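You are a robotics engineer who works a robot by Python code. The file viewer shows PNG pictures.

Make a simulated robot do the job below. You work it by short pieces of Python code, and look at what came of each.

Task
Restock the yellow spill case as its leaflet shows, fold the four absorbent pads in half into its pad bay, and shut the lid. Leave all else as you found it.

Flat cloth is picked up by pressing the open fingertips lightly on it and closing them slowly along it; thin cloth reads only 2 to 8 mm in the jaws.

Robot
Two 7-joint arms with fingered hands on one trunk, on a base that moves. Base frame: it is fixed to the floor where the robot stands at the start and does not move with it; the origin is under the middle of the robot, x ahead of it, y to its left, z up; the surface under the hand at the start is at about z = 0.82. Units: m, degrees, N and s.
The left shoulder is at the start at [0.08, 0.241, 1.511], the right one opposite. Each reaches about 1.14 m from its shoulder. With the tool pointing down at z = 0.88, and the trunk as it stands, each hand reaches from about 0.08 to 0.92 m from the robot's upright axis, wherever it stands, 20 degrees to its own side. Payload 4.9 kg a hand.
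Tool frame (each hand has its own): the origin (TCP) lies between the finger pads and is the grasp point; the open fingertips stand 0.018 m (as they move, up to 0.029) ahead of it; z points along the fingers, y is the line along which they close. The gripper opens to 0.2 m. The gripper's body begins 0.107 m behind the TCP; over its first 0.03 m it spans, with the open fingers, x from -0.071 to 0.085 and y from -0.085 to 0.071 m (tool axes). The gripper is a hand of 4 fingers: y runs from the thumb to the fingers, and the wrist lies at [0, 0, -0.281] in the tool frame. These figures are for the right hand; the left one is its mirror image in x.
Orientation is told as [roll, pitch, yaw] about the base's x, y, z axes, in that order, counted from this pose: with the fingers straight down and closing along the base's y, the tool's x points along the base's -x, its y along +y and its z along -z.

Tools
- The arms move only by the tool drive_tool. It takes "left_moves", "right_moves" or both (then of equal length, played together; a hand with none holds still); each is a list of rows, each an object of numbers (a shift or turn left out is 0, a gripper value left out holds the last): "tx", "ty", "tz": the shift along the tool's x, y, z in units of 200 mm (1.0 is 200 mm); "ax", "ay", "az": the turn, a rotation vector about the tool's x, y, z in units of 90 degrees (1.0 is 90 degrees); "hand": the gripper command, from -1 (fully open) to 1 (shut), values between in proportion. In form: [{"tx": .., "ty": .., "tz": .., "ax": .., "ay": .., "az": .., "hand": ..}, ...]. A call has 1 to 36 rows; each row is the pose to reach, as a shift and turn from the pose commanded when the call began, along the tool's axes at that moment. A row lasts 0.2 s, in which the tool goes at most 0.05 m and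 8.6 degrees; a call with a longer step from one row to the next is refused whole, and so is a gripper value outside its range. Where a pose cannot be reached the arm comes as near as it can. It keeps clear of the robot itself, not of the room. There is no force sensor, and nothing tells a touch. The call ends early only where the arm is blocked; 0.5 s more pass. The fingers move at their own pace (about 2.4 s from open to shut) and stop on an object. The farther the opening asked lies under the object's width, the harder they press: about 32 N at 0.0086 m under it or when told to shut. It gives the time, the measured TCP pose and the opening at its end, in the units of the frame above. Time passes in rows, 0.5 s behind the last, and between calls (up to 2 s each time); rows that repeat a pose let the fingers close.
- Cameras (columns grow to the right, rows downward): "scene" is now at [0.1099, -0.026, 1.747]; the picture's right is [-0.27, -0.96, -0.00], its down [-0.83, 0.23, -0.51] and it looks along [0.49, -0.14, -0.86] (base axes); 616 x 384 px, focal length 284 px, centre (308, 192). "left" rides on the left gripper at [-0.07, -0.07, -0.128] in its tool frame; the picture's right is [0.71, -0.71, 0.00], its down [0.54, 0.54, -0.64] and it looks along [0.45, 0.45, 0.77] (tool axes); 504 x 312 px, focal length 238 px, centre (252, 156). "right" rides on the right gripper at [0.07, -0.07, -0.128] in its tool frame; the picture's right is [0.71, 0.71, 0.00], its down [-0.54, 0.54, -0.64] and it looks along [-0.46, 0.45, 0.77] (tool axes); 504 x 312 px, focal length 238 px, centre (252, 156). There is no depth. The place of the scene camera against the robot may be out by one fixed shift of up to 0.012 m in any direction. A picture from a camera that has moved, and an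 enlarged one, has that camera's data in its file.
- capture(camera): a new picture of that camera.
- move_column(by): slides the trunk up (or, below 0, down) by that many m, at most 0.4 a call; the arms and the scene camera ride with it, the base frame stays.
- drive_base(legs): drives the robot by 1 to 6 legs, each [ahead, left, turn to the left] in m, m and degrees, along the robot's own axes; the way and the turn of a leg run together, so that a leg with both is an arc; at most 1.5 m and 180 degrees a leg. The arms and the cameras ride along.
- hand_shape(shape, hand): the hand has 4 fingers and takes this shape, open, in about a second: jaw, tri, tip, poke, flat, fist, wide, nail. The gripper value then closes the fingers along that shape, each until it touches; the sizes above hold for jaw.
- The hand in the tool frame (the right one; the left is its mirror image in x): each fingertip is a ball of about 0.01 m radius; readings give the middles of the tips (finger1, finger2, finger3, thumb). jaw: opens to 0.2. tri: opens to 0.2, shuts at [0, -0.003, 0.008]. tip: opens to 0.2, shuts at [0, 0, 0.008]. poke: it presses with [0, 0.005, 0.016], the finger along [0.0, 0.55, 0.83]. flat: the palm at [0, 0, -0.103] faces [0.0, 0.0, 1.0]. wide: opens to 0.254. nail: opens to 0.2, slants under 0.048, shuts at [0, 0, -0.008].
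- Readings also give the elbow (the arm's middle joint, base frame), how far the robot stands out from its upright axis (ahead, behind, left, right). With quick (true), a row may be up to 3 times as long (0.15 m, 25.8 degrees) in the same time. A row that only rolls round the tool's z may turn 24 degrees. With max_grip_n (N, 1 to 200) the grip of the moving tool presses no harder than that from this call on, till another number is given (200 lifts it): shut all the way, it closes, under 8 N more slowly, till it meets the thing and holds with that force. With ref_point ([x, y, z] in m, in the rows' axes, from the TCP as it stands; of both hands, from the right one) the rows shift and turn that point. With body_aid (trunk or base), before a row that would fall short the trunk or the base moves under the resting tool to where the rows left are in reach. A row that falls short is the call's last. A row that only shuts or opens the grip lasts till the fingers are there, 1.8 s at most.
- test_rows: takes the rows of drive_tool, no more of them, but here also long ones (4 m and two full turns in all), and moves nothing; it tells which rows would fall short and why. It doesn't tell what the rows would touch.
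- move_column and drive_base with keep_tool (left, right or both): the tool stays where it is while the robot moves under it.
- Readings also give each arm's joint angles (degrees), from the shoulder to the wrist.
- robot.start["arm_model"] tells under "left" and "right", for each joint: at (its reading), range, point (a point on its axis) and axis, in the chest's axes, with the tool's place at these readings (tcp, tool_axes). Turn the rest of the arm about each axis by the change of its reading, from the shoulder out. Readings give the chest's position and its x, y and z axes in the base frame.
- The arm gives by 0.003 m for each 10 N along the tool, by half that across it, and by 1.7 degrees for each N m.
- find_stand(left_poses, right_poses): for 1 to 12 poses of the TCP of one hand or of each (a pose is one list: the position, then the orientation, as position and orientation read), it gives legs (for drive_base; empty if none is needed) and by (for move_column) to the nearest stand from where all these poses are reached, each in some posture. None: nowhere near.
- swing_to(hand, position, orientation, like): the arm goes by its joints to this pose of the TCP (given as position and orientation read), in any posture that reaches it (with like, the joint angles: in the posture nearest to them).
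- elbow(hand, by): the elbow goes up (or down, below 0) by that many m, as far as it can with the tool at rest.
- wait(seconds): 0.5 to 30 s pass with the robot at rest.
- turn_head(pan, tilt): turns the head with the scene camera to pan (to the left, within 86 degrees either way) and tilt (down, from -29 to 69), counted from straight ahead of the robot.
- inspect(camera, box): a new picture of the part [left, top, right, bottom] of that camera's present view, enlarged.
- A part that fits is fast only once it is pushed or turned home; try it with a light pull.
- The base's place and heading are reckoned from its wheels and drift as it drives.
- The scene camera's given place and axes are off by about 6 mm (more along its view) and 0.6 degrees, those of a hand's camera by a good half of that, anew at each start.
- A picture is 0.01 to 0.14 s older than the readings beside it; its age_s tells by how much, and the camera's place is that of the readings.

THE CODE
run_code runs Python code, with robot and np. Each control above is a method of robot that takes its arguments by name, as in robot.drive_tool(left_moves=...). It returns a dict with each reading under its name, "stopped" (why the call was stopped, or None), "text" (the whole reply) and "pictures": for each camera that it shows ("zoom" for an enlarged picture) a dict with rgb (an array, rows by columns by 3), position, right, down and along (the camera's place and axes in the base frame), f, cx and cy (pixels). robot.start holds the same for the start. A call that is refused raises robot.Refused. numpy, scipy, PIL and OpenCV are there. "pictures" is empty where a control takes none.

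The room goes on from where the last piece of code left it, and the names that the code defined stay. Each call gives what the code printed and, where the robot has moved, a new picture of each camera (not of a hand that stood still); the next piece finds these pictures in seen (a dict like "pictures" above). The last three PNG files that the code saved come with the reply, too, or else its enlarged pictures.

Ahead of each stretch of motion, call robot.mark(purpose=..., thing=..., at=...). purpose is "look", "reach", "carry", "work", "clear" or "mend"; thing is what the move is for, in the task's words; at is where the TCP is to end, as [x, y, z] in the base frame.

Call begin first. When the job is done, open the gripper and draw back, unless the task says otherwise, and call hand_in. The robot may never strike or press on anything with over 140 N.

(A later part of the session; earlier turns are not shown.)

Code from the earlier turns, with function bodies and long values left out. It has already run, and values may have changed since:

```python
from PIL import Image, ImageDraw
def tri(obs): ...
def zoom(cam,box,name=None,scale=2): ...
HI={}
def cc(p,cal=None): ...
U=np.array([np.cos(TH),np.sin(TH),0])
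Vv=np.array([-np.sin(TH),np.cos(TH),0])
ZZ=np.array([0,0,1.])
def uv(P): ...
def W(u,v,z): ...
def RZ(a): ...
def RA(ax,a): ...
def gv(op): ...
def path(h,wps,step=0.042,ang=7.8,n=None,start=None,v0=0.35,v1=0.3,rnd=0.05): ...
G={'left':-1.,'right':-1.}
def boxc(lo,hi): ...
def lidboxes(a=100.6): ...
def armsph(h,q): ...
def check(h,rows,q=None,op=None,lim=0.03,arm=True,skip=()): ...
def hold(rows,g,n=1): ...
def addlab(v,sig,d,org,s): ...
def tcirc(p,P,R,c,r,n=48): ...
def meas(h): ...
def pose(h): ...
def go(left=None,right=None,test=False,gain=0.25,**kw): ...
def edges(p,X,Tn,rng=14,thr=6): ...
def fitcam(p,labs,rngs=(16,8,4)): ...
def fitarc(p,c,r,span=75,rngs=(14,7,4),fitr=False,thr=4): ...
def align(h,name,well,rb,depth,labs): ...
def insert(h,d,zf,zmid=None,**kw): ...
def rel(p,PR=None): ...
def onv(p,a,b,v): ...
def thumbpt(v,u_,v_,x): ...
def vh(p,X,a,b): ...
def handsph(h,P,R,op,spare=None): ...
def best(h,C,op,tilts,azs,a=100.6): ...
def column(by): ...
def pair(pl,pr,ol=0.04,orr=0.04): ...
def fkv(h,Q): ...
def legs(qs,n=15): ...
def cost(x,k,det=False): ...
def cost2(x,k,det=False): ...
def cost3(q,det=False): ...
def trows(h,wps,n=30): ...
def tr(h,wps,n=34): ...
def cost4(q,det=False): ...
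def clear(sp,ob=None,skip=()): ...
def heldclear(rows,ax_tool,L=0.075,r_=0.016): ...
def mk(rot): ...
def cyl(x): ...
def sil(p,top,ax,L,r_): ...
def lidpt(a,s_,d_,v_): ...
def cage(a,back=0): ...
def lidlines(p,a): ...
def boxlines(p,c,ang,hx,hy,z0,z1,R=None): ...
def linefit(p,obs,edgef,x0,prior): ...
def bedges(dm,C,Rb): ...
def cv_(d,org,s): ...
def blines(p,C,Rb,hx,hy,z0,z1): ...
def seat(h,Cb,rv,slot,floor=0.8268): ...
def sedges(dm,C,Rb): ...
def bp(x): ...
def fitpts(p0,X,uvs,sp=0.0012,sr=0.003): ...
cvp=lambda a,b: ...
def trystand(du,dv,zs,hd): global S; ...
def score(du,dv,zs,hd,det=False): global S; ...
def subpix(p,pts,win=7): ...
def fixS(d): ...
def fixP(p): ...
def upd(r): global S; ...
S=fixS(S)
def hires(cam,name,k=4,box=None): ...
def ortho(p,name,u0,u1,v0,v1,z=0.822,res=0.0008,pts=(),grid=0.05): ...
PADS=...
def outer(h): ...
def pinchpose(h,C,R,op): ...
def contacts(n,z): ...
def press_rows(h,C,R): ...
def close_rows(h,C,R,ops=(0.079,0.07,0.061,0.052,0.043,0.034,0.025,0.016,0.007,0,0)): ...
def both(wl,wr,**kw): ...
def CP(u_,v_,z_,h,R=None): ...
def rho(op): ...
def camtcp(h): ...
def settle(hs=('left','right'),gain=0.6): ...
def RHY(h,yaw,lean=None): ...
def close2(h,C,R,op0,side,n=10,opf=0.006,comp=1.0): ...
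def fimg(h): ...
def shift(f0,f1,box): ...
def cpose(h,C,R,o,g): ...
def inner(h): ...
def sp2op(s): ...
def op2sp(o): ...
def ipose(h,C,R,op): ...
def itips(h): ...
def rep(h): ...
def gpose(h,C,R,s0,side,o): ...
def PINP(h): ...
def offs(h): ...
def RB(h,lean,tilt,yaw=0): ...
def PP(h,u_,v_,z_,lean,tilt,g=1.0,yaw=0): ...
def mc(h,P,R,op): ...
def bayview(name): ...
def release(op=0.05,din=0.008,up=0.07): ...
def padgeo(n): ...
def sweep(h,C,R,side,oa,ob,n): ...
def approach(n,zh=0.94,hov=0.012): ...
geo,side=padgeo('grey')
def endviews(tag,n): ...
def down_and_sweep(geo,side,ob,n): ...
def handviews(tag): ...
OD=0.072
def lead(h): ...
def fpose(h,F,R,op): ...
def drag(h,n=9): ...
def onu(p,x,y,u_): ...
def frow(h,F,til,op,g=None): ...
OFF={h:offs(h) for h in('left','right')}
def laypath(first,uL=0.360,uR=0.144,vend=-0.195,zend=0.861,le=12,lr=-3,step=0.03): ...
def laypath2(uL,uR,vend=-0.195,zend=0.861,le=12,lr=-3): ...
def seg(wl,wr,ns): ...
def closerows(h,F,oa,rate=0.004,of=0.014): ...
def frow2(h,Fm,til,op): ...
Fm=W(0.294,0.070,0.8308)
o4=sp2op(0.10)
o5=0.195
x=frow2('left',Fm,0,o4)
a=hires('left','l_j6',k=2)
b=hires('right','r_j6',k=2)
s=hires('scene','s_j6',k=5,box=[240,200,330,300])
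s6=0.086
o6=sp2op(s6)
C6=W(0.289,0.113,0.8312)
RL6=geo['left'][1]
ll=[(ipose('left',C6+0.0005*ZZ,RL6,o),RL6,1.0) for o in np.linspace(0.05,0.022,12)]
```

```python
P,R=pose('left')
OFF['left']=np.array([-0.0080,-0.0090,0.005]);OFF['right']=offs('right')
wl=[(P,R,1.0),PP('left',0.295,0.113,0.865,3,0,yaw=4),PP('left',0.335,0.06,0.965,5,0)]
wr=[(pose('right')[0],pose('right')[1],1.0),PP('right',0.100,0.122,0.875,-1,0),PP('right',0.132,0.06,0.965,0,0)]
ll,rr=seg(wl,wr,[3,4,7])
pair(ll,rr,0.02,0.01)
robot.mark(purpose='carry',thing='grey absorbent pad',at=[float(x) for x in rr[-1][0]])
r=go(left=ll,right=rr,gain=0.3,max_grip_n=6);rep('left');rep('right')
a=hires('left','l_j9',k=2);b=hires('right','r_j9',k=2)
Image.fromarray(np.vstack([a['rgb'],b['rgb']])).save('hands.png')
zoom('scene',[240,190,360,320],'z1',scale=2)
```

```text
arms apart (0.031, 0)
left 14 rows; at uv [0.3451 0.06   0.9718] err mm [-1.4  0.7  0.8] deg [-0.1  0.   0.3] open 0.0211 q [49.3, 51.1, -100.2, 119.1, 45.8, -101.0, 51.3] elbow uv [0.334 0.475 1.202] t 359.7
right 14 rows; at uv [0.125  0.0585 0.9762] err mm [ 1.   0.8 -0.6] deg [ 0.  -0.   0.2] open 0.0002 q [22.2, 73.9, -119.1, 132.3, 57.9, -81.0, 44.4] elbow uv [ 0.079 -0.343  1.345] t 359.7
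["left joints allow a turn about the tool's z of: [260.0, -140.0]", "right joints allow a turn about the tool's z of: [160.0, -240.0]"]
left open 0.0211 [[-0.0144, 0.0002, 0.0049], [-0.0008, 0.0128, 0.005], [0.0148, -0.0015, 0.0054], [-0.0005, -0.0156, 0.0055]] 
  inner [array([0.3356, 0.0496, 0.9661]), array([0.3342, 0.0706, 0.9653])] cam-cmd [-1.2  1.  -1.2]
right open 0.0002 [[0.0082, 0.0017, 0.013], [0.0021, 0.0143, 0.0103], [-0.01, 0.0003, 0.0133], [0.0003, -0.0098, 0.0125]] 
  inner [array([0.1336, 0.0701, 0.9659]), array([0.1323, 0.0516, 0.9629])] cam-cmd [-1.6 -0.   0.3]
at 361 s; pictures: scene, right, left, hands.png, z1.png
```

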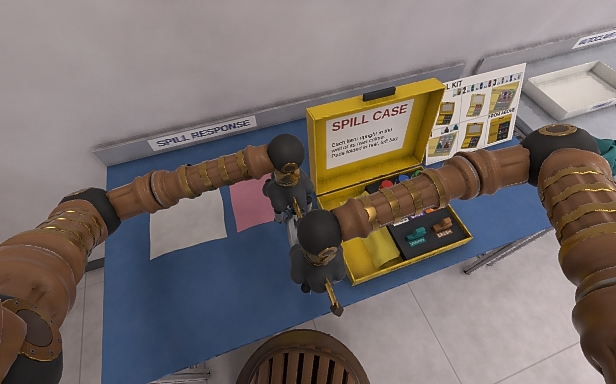

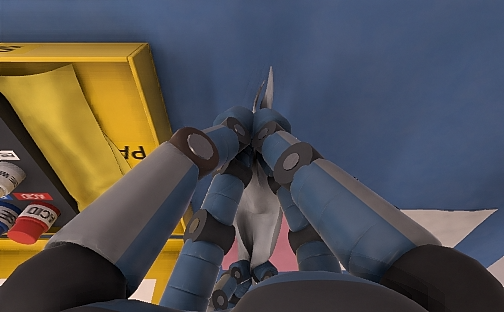

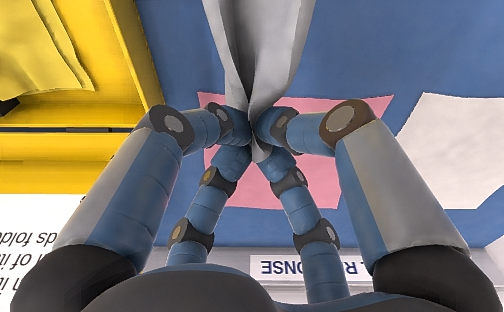

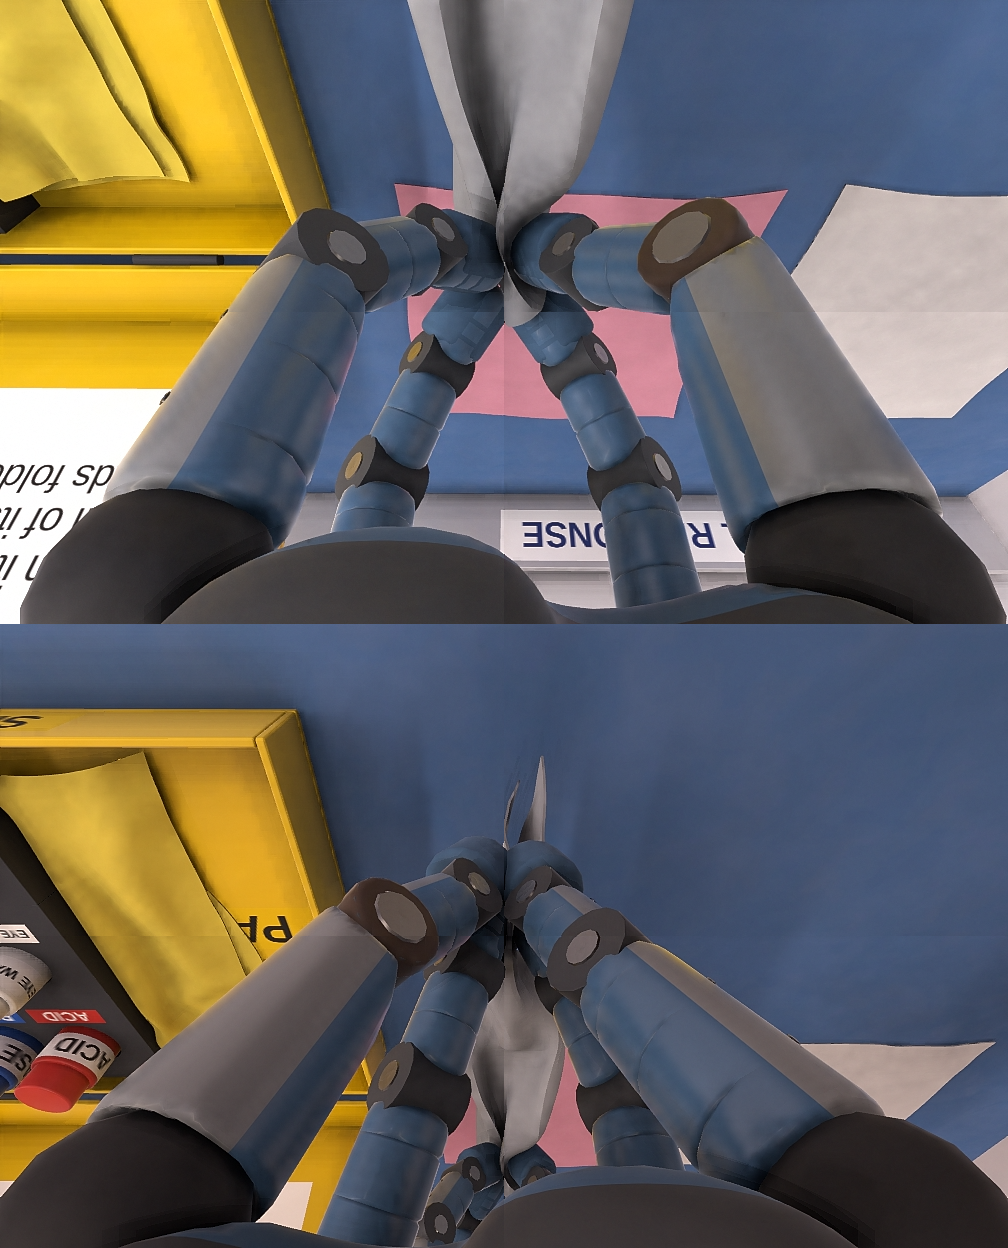

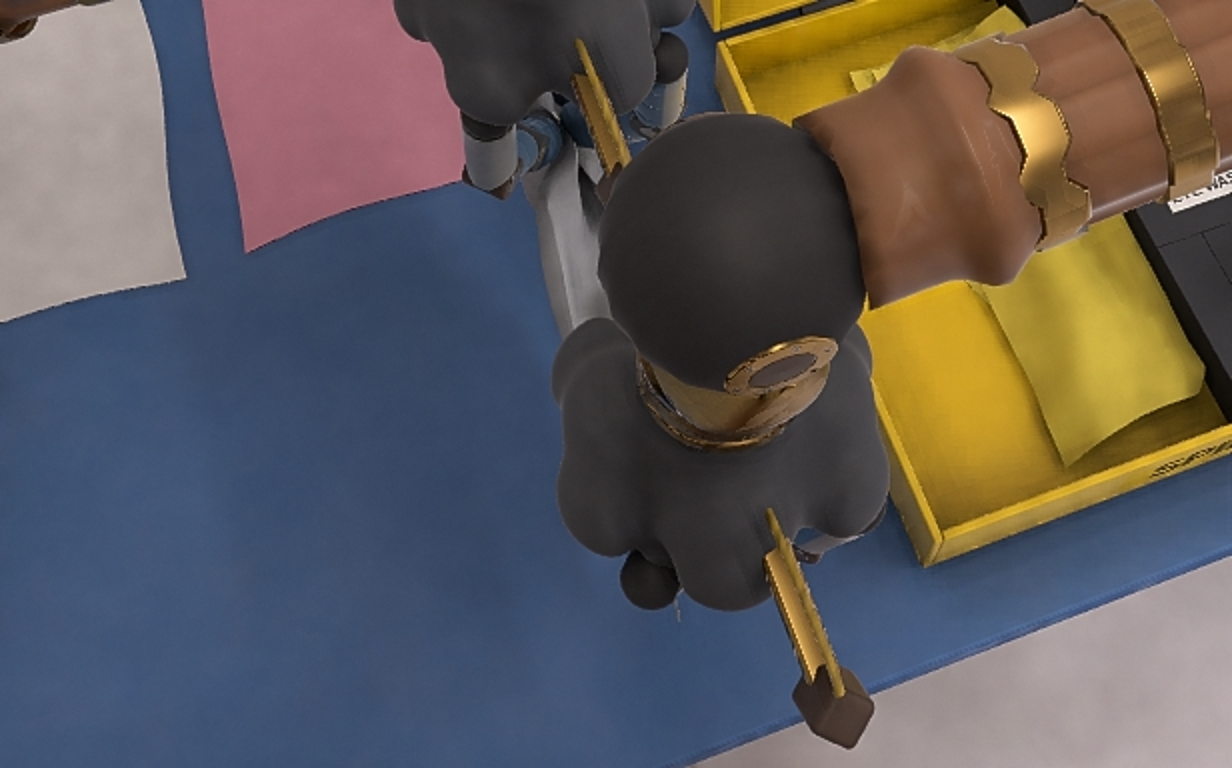

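```python
OFF={h:offs(h) for h in('left','right')}
def laypath3(uL,uR,vend=-0.178,zend=0.865,le=10,lr=-2,pre=()):
    way=list(pre)+[(-0.005,0.918,9,0,2,-0.004,0),(-0.075,0.897,le+1,lr+2,5,-0.003,0),(-0.122,zend+0.003,le,lr,7,0,0),(vend,zend,le,lr,6,0,0)]
    return both([PP('left',uL+d,v_,z_,a,ti) for v_,z_,a,b,ti,d,e in way],[PP('right',uR+e,v_,z_,b,ti) for v_,z_,a,b,ti,d,e in way],step=0.021,rnd=0.014)
ll,rr=laypath3(0.353,0.146)
check('left',ll,op=0.014,lim=0.015);check('right',rr,op=0.01,lim=0.015);pair(ll,rr,0.014,0.01)
robot.mark(purpose='carry',thing='grey absorbent pad',at=[float(x) for x in rr[-1][0]])
r=go(left=ll,right=rr,gain=0.3);rep('left');rep('right')
bayview('s_k0');handviews('k0')
```

```text
left 15 rows; close: {'cL': (0.011, 8), 'cB': (0.014, 12)} ik err 0.0 q [  3.  54. -85.  69.  45. -89.  50.] elbow [0.32 0.2  1.23]
right 15 rows; close: {'cF': (0.011, 14)} ik err 0.0 q [  47.   82. -134.  116.   66.  -53.    5.] elbow [-0.08 -0.46  1.4 ]
arms apart (0.031, 8)
left 15 rows; at uv [ 0.3645 -0.1783  0.8721] err mm [1.8 0.6 0.2] deg [-0.1 -0.  -0.4] open 0.0206 q [4.5, 53.4, -85.3, 71.7, 44.0, -89.5, 50.3] elbow uv [0.317 0.203 1.225] t 364.8
right 15 rows; at uv [ 0.1377 -0.1815  0.8745] err mm [-0.7  0.1 -2.3] deg [ 0.3  0.1 -0.3] open 0.0002 q [47.6, 82.1, -133.5, 117.1, 65.3, -53.4, 6.1] elbow uv [-0.08  -0.459  1.399] t 364.8
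["left joints allow a turn about the tool's z of: [230.0, -140.0]", "right joints allow a turn about the tool's z of: [220.0, -190.0]"]
left open 0.0206 [[-0.0136, 0.0015, 0.0051], [-0.0008, 0.0128, 0.005], [0.0148, -0.0015, 0.0054], [-0.0005, -0.0156, 0.0055]] 
  inner [array([ 0.3569, -0.1882,  0.8645]), array([ 0.3543, -0.1669,  0.8658])] cam-cmd [ 0.4 -0.  -1.5]
right open 0.0002 [[0.0082, 0.0017, 0.013], [0.0021, 0.0143, 0.0103], [-0.01, 0.0003, 0.0133], [0.0003, -0.0098, 0.0125]] 
  inner [array([ 0.1461, -0.1689,  0.8652]), array([ 0.1445, -0.1869,  0.8603])] cam-cmd [-2.5 -1.4  0.2]
at 368 s; pictures: scene, right, left, or.png, hands.png
```

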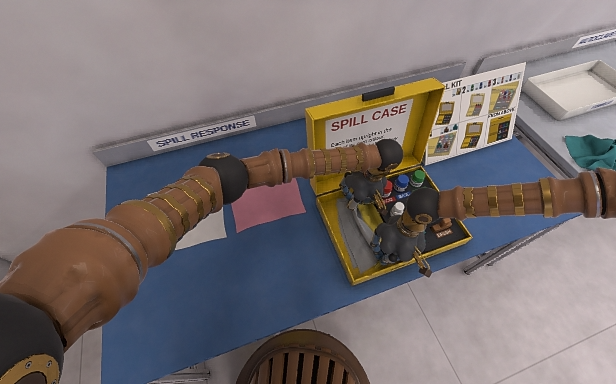

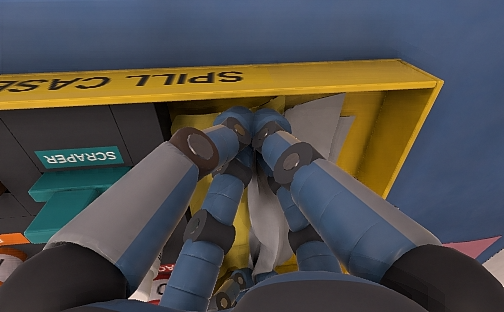

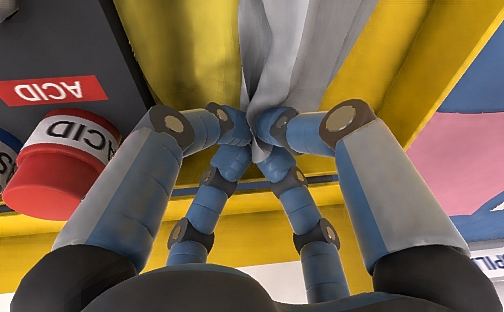

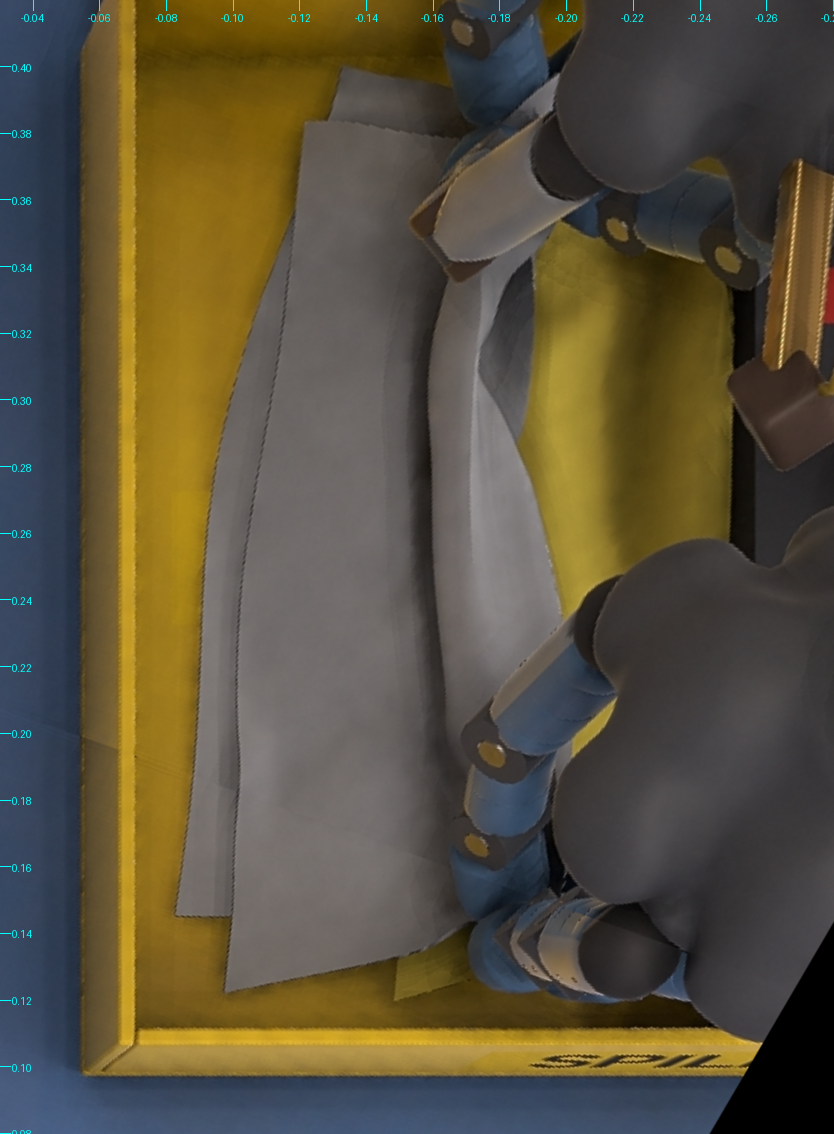

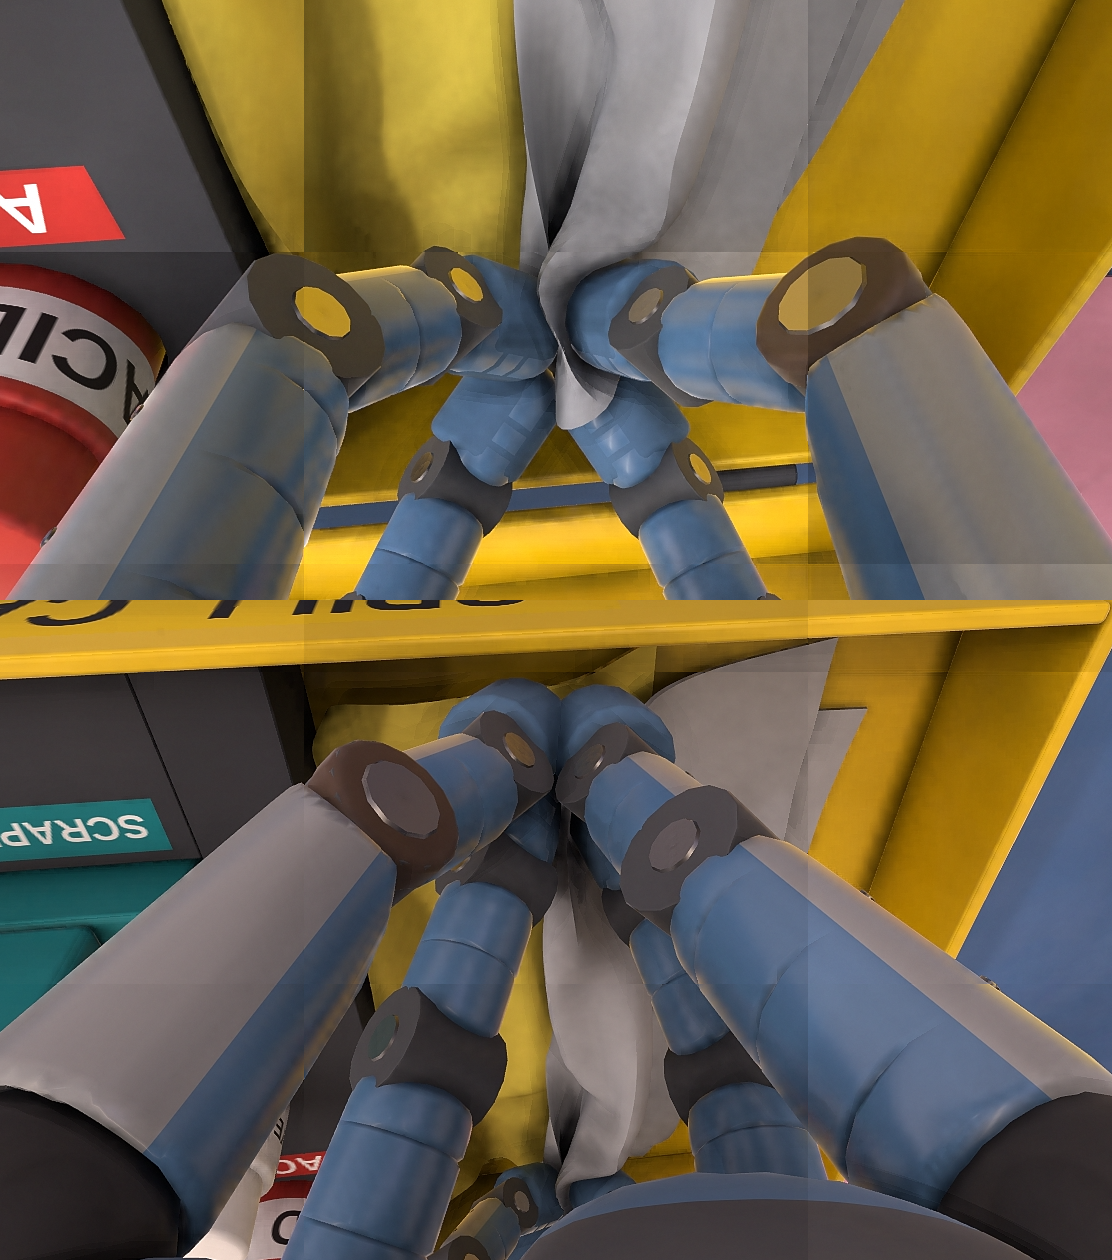

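```python
OFF={h:offs(h) for h in('left','right')}
def release2(uL,uR,v_,z_,ti=22,le=10,lr=-2,op=0.045,din=0.008):
    out=[]
    for h,u_,l_,sg in(('left',uL,le,-1),('right',uR,lr,1)):
        P,R,_=PP(h,u_,v_,z_,l_,ti)
        rows=path(h,[(P,R,1.0)],step=0.012,ang=6,n=4)
        P1=P+U*sg*din+ZZ*0.006-Vv*0.008
        rows+=[(P+(P1-P)*t,R,gv(op)) for t in(0.3,0.7,1.0)]
        R2=RB(h,l_*0.8,8);g0=G[h];G[h]=gv(op)
        rows+=path(h,[(P1+ZZ*0.035-Vv*0.008,R,gv(op)),(P+ZZ*0.075+Vv*0.01,R2,gv(op))],start=(P1,R),step=0.022,n=5,rnd=0.015);G[h]=g0
        out.append(rows)
    return out
ll,rr=release2(0.354,0.146,-0.186,0.866)
check('left',ll[:4],op=0.014,lim=0.02);check('right',rr[:4],op=0.01,lim=0.02)
check('left',ll[6:],op=0.045,lim=0.02);check('right',rr[6:],op=0.045,lim=0.02);pair(ll,rr,0.045,0.045)
t=go(left=ll,right=rr,test=True)
```

```text
left 4 rows; close: {'lid_B': (0.015, 3), 'cB': (0.012, 3)} ik err 0.0 q [-14.  59. -82.  44.  51. -95.  42.] elbow [0.26 0.1  1.26]
right 4 rows; close: {'cF': (0.008, 3)} ik err 0.0 q [  56.   79. -131.  108.   88.  -48.  -24.] elbow [-0.14 -0.47  1.38]
left 6 rows; close: {'lid_B': (0.014, 0), 'cB': (0.01, 0), 'foam': (0.011, 0), 'acidC': (0.016, 0), 'eyeB': (0.015, 0), 'eyeC': (0.016, 1)} ik err 0.0 q [  4.  57. -81.  75.  49. -98.  50.] elbow [0.33 0.2  1.25]
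right 6 rows; close: {'cF': (0.005, 0), 'foam': (0.014, 0)} ik err 0.0 q [  54.   84. -125.  123.   71.  -60.    1.] elbow [-0.12 -0.47  1.42]
arms apart (0.018, 6)
12 rows: every row is in reach
left fingertips at the last pose, as now bent (base frame): [[0.377, -0.131, 0.94], [0.394, -0.128, 0.943], [0.391, -0.108, 0.946], [0.371, -0.11, 0.943]]
right fingertips at the last pose, as now bent (base frame): [[0.155, -0.153, 0.941], [0.168, -0.147, 0.944], [0.17, -0.165, 0.939], [0.156, -0.168, 0.94]]
at 370 s; pictures: scene
```

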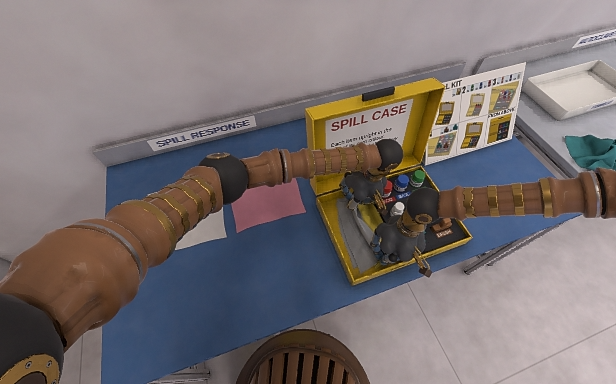

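```python
robot.mark(purpose='clear',thing='grey absorbent pad',at=[float(x) for x in rr[-1][0]])
r=go(left=ll,right=rr,gain=0.3)
bayview('s_k1')
a=hires('left','l_k1',k=2);b=hires('right','r_k1',k=2)
Image.fromarray(np.vstack([a['rgb'],b['rgb']])).save('hands.png')
```

```text
left 12 rows; at uv [ 0.3632 -0.1773  0.9472] err mm [ 0.3  1.3 -0.2] deg [ 0.2 -0.3  0. ] open 0.0448 q [5.1, 57.1, -81.8, 76.8, 48.7, -98.2, 50.9] elbow uv [0.335 0.203 1.253] t 373.4
right 12 rows; at uv [ 0.1376 -0.1822  0.9539] err mm [-0.8  0.5  2.6] deg [ 0.1  0.4 -0.2] open 0.0454 q [48.9, 90.8, -129.6, 124.0, 73.4, -52.3, 5.2] elbow uv [-0.085 -0.473  1.47 ] t 373.4
["left joints allow a turn about the tool's z of: [230.0, -150.0]", "right joints allow a turn about the tool's z of: [200.0, -180.0]"]
at 373 s; pictures: scene, right, left, or.png, hands.png
```

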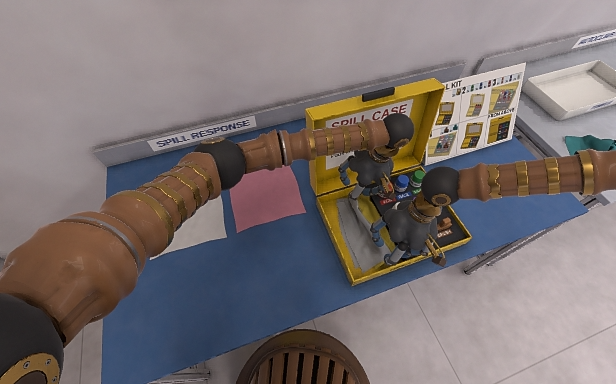

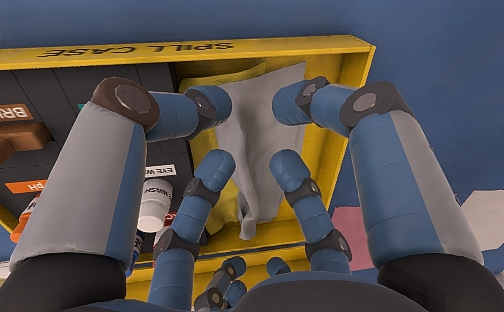

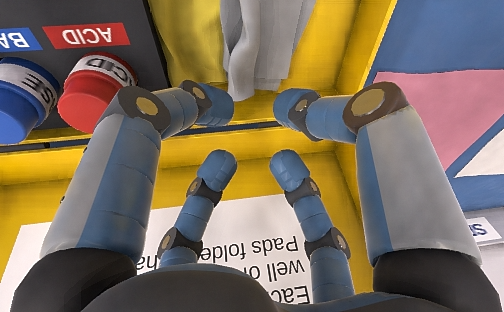

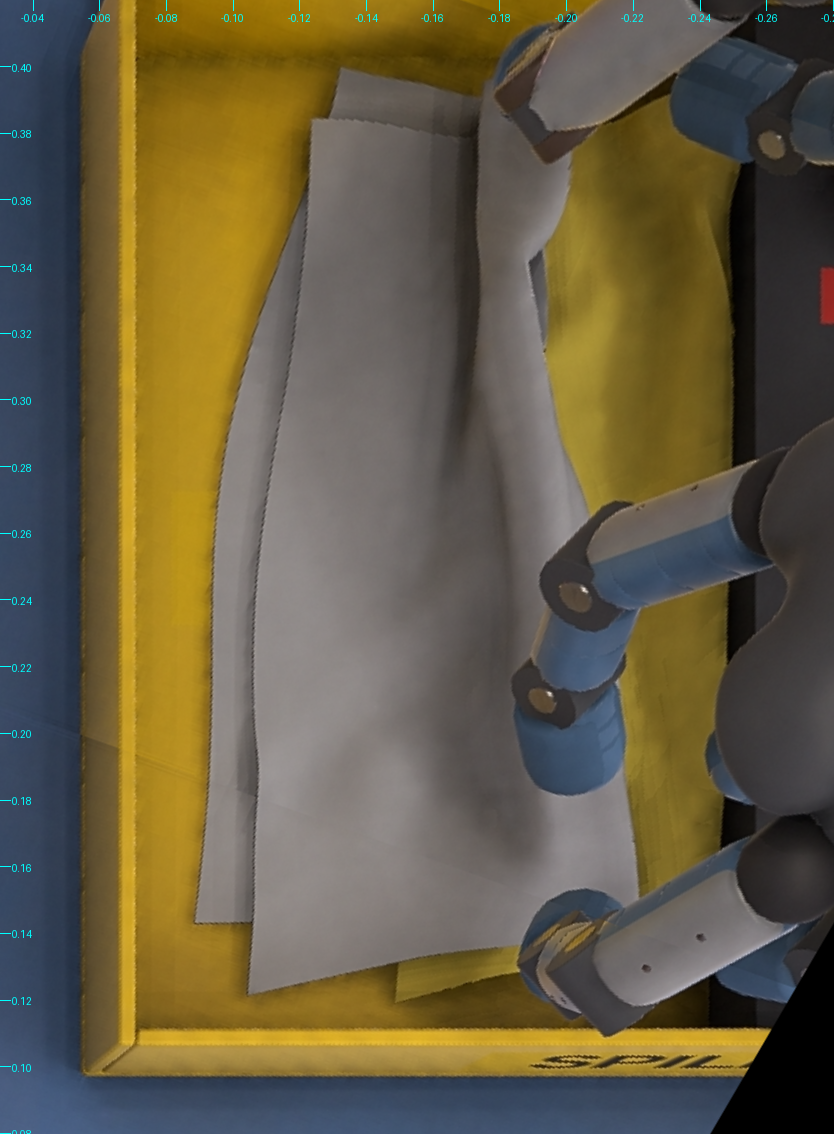

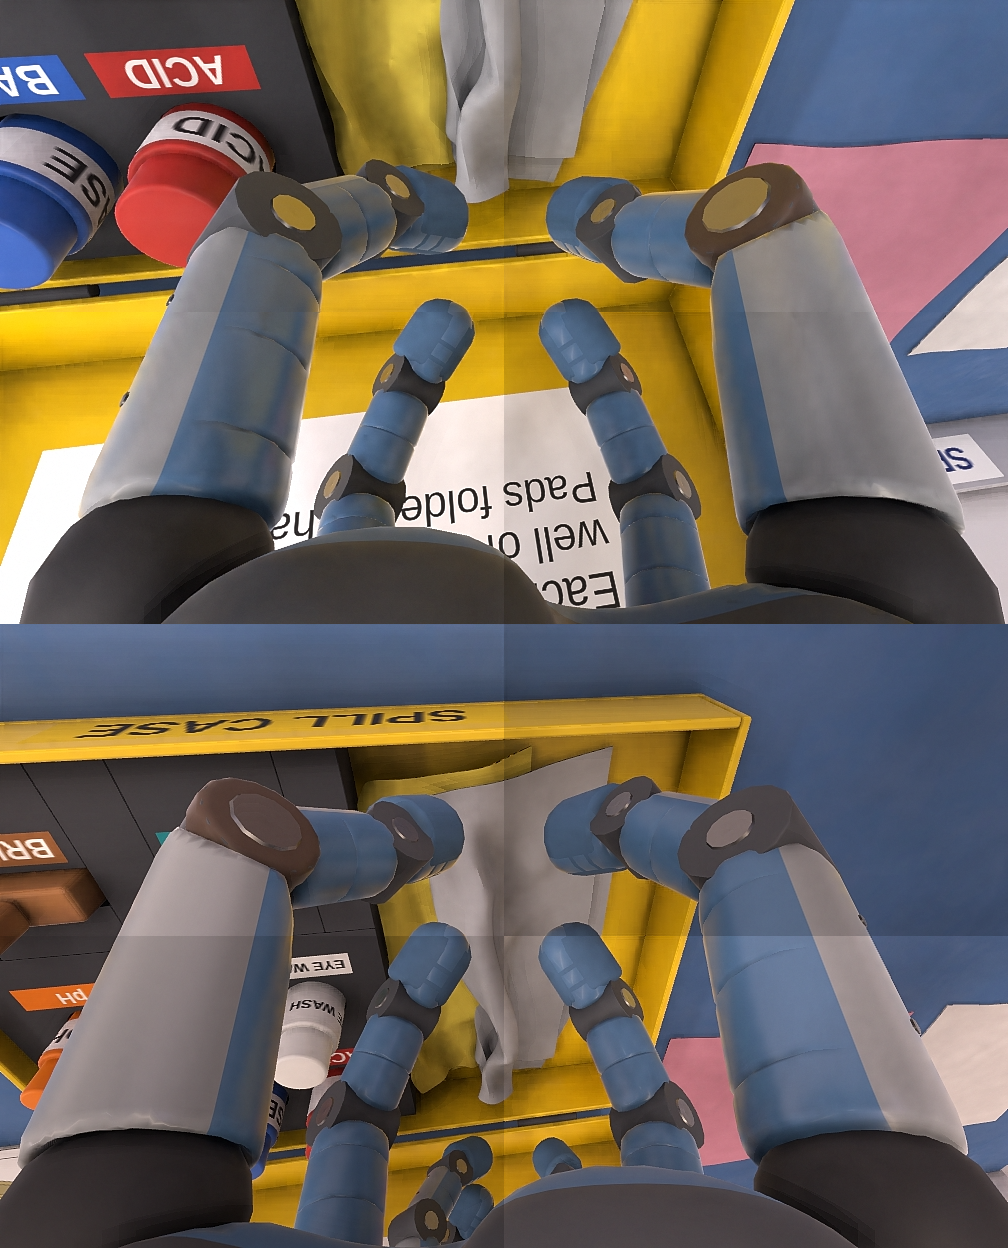

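```python
aC=rel(HI['l_k1'],meas('left'));bC=rel(HI['r_k1'],meas('right'))
print([ (uv(x[0]),x[1]) for x in [tri([(aC,487,202),(bC,491,1104-624)])]])
def pusher(h,F,R,op,d): return (np.array(F)-R@(np.array(d,float)*rho(op)+[0,0,0.008]),R,gv(op))
Rk=RB('left',5,8);dk=[0,1,0]
print(uv(Rk@np.array(dk,float)))
wl=[pusher('left',W(0.368,-0.150,0.90),Rk,0.045,dk),pusher('left',W(0.372,-0.152,0.866),Rk,0.045,dk),pusher('left',W(0.372,-0.19,0.864),Rk,0.045,dk),pusher('left',W(0.370,-0.212,0.860),Rk,0.045,dk),pusher('left',W(0.366,-0.205,0.90),Rk,0.045,dk),pusher('left',W(0.366,-0.17,0.94),Rk,0.045,dk)]
Pr_,Rr_=pose('right')
ll=path('left',wl,step=0.018,rnd=0.008);rr=path('right',[(Pr_+W(-0.015,0.03,0.0),Rr_,G['right'])],n=4)
check('left',ll,op=0.045,lim=0.02);pair(ll,rr,0.045,0.045)
t=go(left=ll,right=rr,test=True)
```

```text
[(array([ 0.377 , -0.1798,  0.8729]), [0.0041, 0.0041])]
[ 0.7044 -0.7088 -0.0374]
left 15 rows; close: {'lid_B': (0.018, 7), 'cB': (0.015, 7)} ik err 0.0 q [   9.   55.  -82.   82.   50. -100.   52.] elbow [0.34 0.23 1.24]
arms apart (0.024, 8)
15 rows: every row is in reach
left fingertips at the last pose, as now bent (base frame): [[0.341, -0.119, 0.936], [0.385, -0.112, 0.94], [0.378, -0.068, 0.947], [0.333, -0.075, 0.943]]
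right fingertips at the last pose, as now bent (base frame): [[0.116, -0.114, 0.948], [0.162, -0.106, 0.947], [0.169, -0.152, 0.941], [0.123, -0.159, 0.942]]
at 373 s; pictures: scene
```

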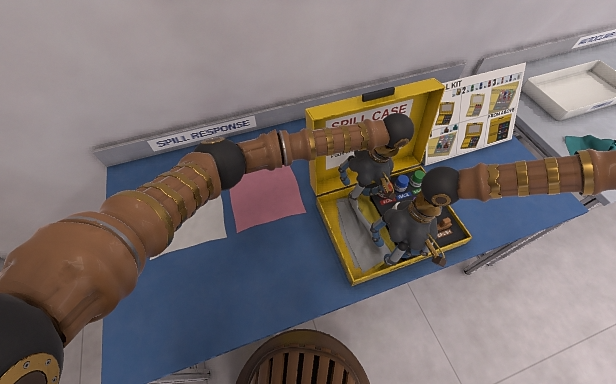

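```python
robot.mark(purpose='work',thing='grey absorbent pad',at=[float(x) for x in wl[3][0]])
r=go(left=ll,right=rr,gain=0.3)
bayview('s_k2')
a=hires('left','l_k2',k=2);b=hires('right','r_k2',k=2)
Image.fromarray(np.vstack([a['rgb'],b['rgb']])).save('hands.png')
```

```text
left 15 rows; at uv [ 0.3415 -0.1506  0.949 ] err mm [-1.2 -2.2 -0.1] deg [ 0.1 -0.   0. ] open 0.0448 q [9.3, 55.1, -82.6, 83.0, 50.4, -100.6, 52.6] elbow uv [0.339 0.232 1.24 ] t 377.2
right 15 rows; at uv [ 0.1229 -0.1538  0.9539] err mm [-0.3 -1.3  1.8] deg [ 0.1  0.2 -0.1] open 0.0454 q [47.9, 89.7, -130.3, 127.2, 69.4, -53.3, 11.0] elbow uv [-0.077 -0.47   1.465] t 377.2
["left joints allow a turn about the tool's z of: [230.0, -140.0]", "right joints allow a turn about the tool's z of: [200.0, -190.0]"]
at 377 s; pictures: scene, right, left, or.png, hands.png
```

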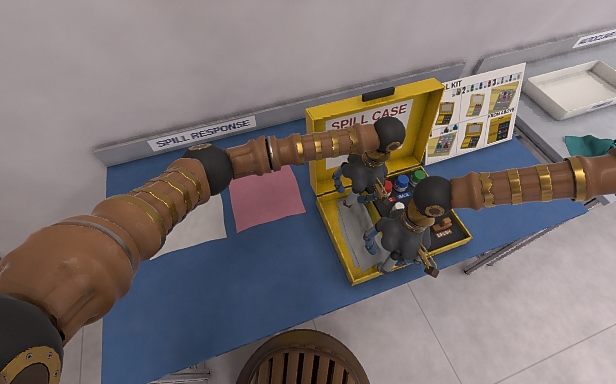

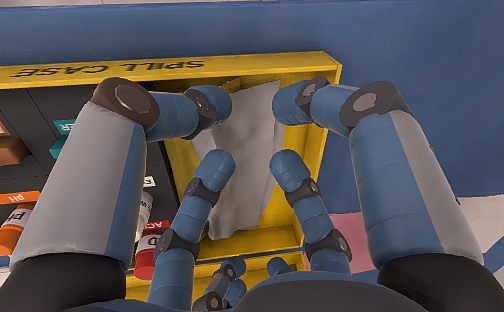

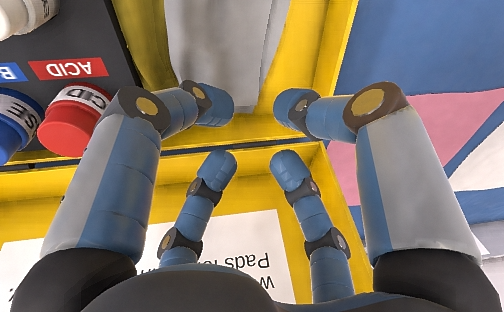

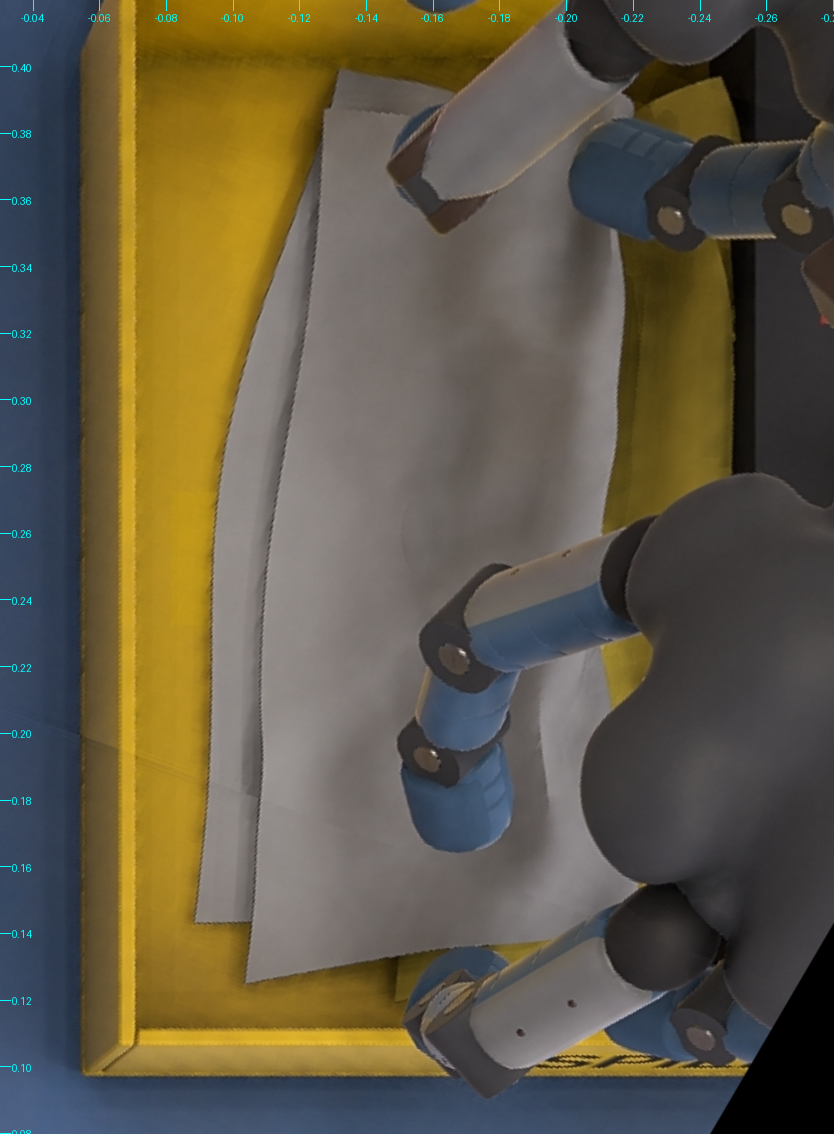

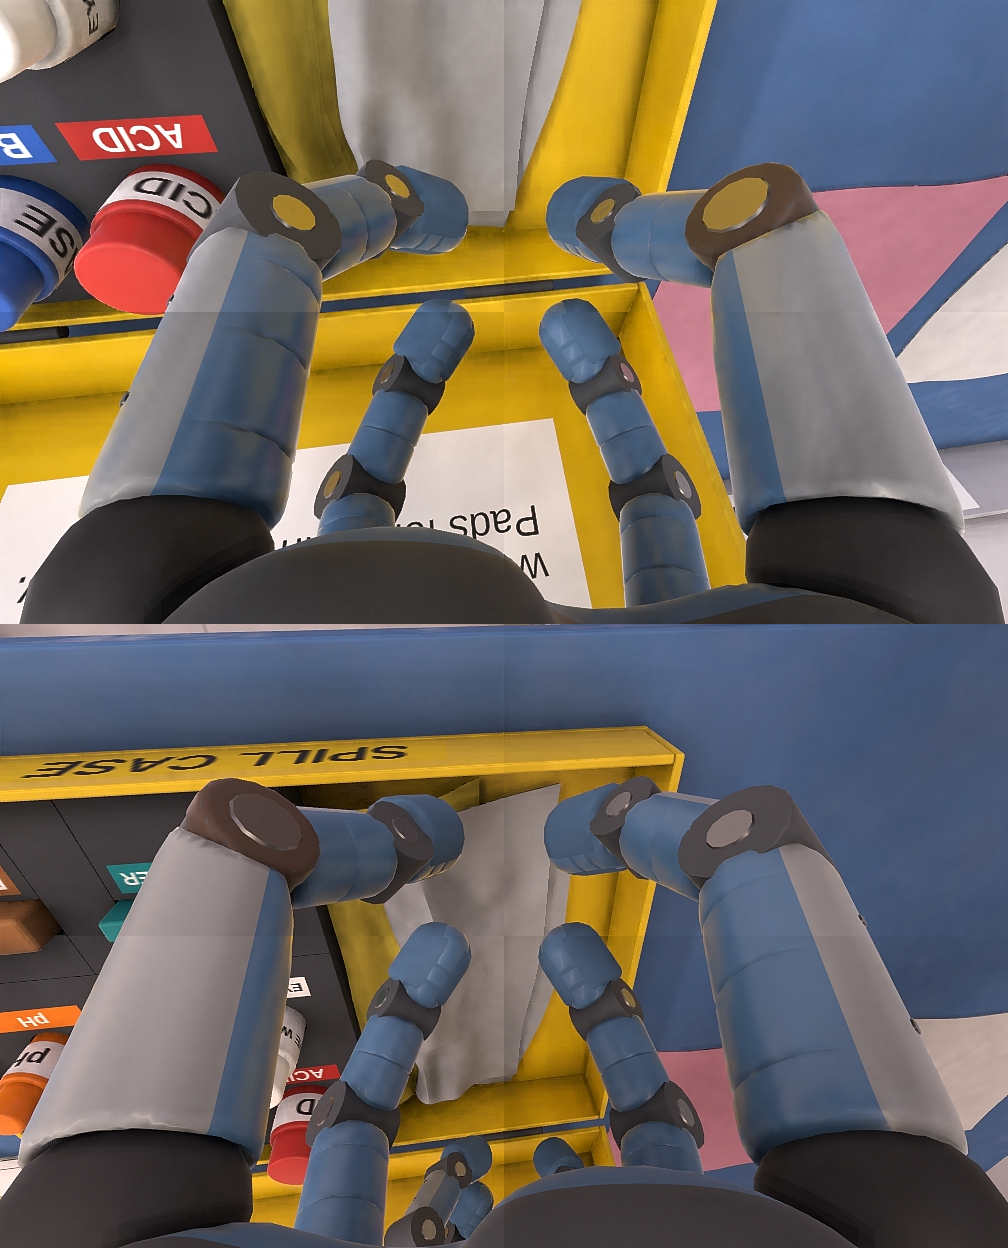

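```python
s=hires('scene','sc',k=2)
Image.fromarray(s['rgb']).save('scene_now.png')
for h in('left','right'): rep(h)
print(S['left_joint angles'],S['right_joint angles'])
```

```text
left open 0.0448 [[-0.0317, 0.0005, 0.0085], [0.0, 0.0322, 0.0084], [0.0324, -0.0005, 0.0078], [0.0003, -0.0324, 0.0084]] 
  inner [array([ 0.3203, -0.1717,  0.9355]), array([ 0.3196, -0.1263,  0.942 ])] cam-cmd [-0.  -1.2 -0.7]
right open 0.0454 [[0.0315, 0.0002, 0.0079], [0.0002, 0.0338, 0.0082], [-0.0331, -0.0003, 0.0079], [-0.0004, -0.033, 0.0083]] 
  inner [array([ 0.1465, -0.1289,  0.9484]), array([ 0.1458, -0.1761,  0.942 ])] cam-cmd [ 0.3 -1.2  2.5]
[9.3, 55.1, -82.6, 83.0, 50.4, -100.6, 52.6] [47.9, 89.7, -130.3, 127.2, 69.4, -53.3, 11.0]
at 377 s; pictures: scene_now.png
```

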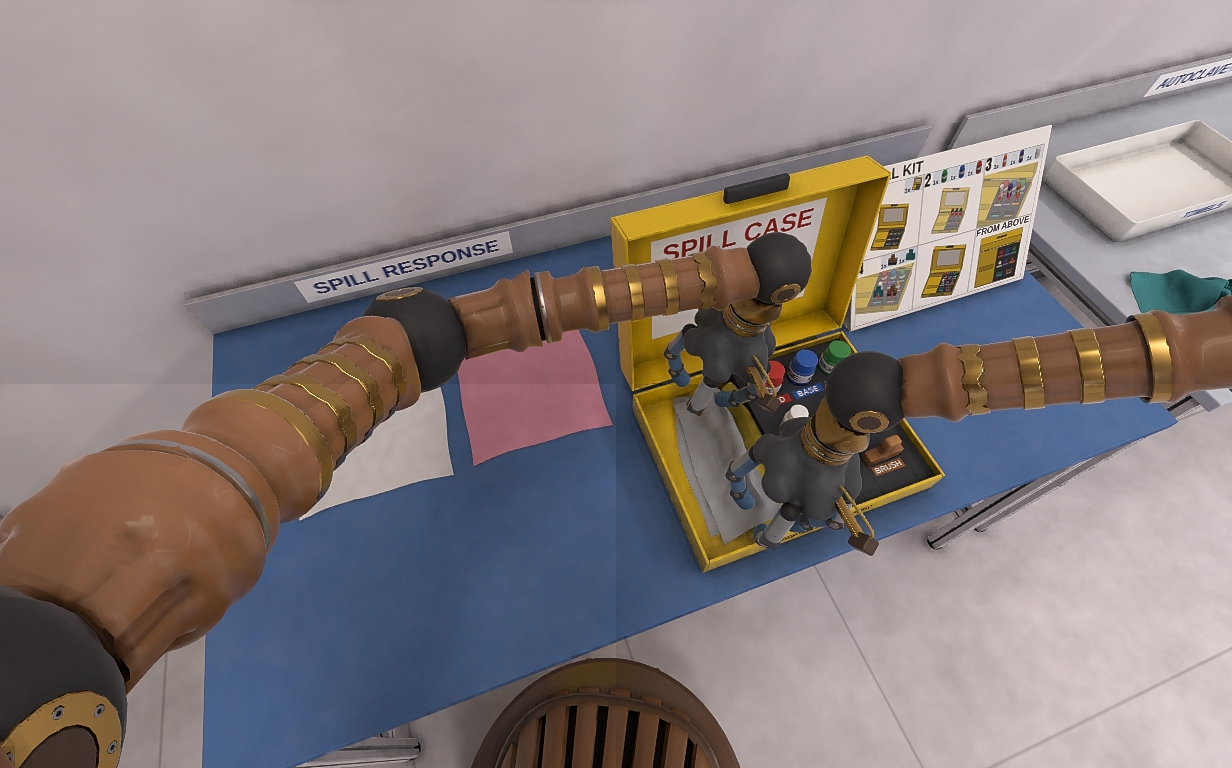

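```python
geo,side=padgeo('pink')
print(uv(side),[uv(geo[h][0]) for h in geo])
def startF(n,off=0.042,ins=0.026,z=0.830):
    a,b=[np.array(x) for x in PADS[n]];d=(b-a)/np.linalg.norm(b-a)
    return dict(right=W(*(a+d*ins),z)-side*off,left=W(*(b-d*(ins+0.003)),z)-side*off)
F0=startF('pink');print({h:uv(F0[h]) for h in F0})
HOV=0.012
Pl,Rl,g=frow('left',F0['left']+ZZ*HOV,-7,OD);Pr,Rr,_=frow('right',F0['right']+ZZ*HOV,-7,OD)
print(uv(Pl),uv(Pr))
wl=[(W(0.338,-0.02,0.95),None,gv(0.045)),(W(0.36,0.10,0.935),Rl,gv(0.05)),(W(0.60,0.135,0.885),Rl,g),(Pl+ZZ*0.012,Rl,g),(Pl,Rl,g)]
wr=[(W(0.123,-0.03,0.95),None,gv(0.045)),(W(0.135,0.07,0.93),Rr,gv(0.05)),(W(0.335,0.125,0.88),Rr,g),(Pr+ZZ*0.012,Rr,g),(Pr,Rr,g)]
pl,pr=both(wl,wr,step=0.042,rnd=0.04)
check('left',pl,lim=0.04);check('right',pr,lim=0.04);pair(pl,pr,0.07,0.07)
go(left=pl,right=pr,test=True)
```

```text
[-0.0266 -0.9996 -0.    ] [array([0.42  , 0.1119, 0.8316]), array([0.639 , 0.1061, 0.8316])]
{'right': array([0.4251, 0.1538, 0.83  ]), 'left': array([0.6331, 0.1483, 0.83  ])}
[0.664  0.1167 0.8556] [0.3925 0.1239 0.8551]
left 15 rows; close: {'lid_L': (0.029, 3), 'table': (0.012, 14)} ik err 0.0 q [ 42.  57. -89.  64.  62. -69.   5.] elbow [0.38 0.44 1.25]
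right 15 rows; close: {'table': (0.012, 14)} ik err 0.0 q [  -9.   69. -111.   71.   74.  -72.   17.] elbow [ 0.18 -0.14  1.32]
arms apart (0.026, 2)
15 rows: every row is in reach
left fingertips at the last pose, as now bent (base frame): [[0.615, 0.193, 0.85], [0.66, 0.199, 0.852], [0.654, 0.244, 0.847], [0.609, 0.237, 0.844]]
right fingertips at the last pose, as now bent (base frame): [[0.339, 0.2, 0.845], [0.384, 0.207, 0.843], [0.39, 0.161, 0.849], [0.344, 0.155, 0.85]]
at 377 s; pictures: scene
```

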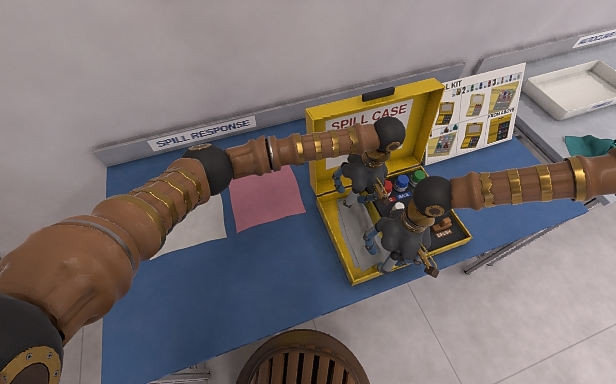

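```python
robot.mark(purpose='reach',thing='pink absorbent pad',at=[float(x) for x in pl[-1][0]])
go(left=pl,right=pr,max_grip_n=20)
for h in('left','right'): rep(h)
endviews('p0','pink')
```

```text
left 15 rows; at uv [0.6647 0.1148 0.8587] err mm [ 0.8 -1.9  3.1] deg [-0.1 -0.1 -0.1] open 0.0711 q [42.5, 65.1, -101.7, 65.5, 72.2, -62.1, 9.6] elbow uv [0.398 0.45  1.3  ] t 381.4
right 15 rows; at uv [0.3908 0.1209 0.8536] err mm [-1.7 -3.  -1.5] deg [-0.5 -0.3  0.1] open 0.0714 q [-8.0, 69.3, -110.7, 72.8, 72.7, -72.6, 17.9] elbow uv [ 0.18  -0.147  1.319] t 381.4
["left joints allow a turn about the tool's z of: [180.0, -170.0]", "right joints allow a turn about the tool's z of: [180.0, -190.0]"]
left open 0.0711 [[-0.0452, 0.0002, 0.0079], [0.0005, 0.046, 0.0083], [0.0463, 0.0002, 0.0085], [0.0004, -0.046, 0.0085]] 
  inner [array([0.6325, 0.0826, 0.853 ]), array([0.6339, 0.147 , 0.8444])] cam-cmd [-0.3 -1.2  1. ]
right open 0.0714 [[0.045, -0.0001, 0.008], [-0.0002, 0.0454, 0.0084], [-0.0449, 0.0002, 0.0084], [-0.0005, -0.0456, 0.0082]] 
  inner [array([0.4235, 0.1505, 0.8399]), array([0.4215, 0.0875, 0.8482])] cam-cmd [-0.4 -2.3 -0.7]
at 381 s; pictures: scene, right, left, or.png
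```

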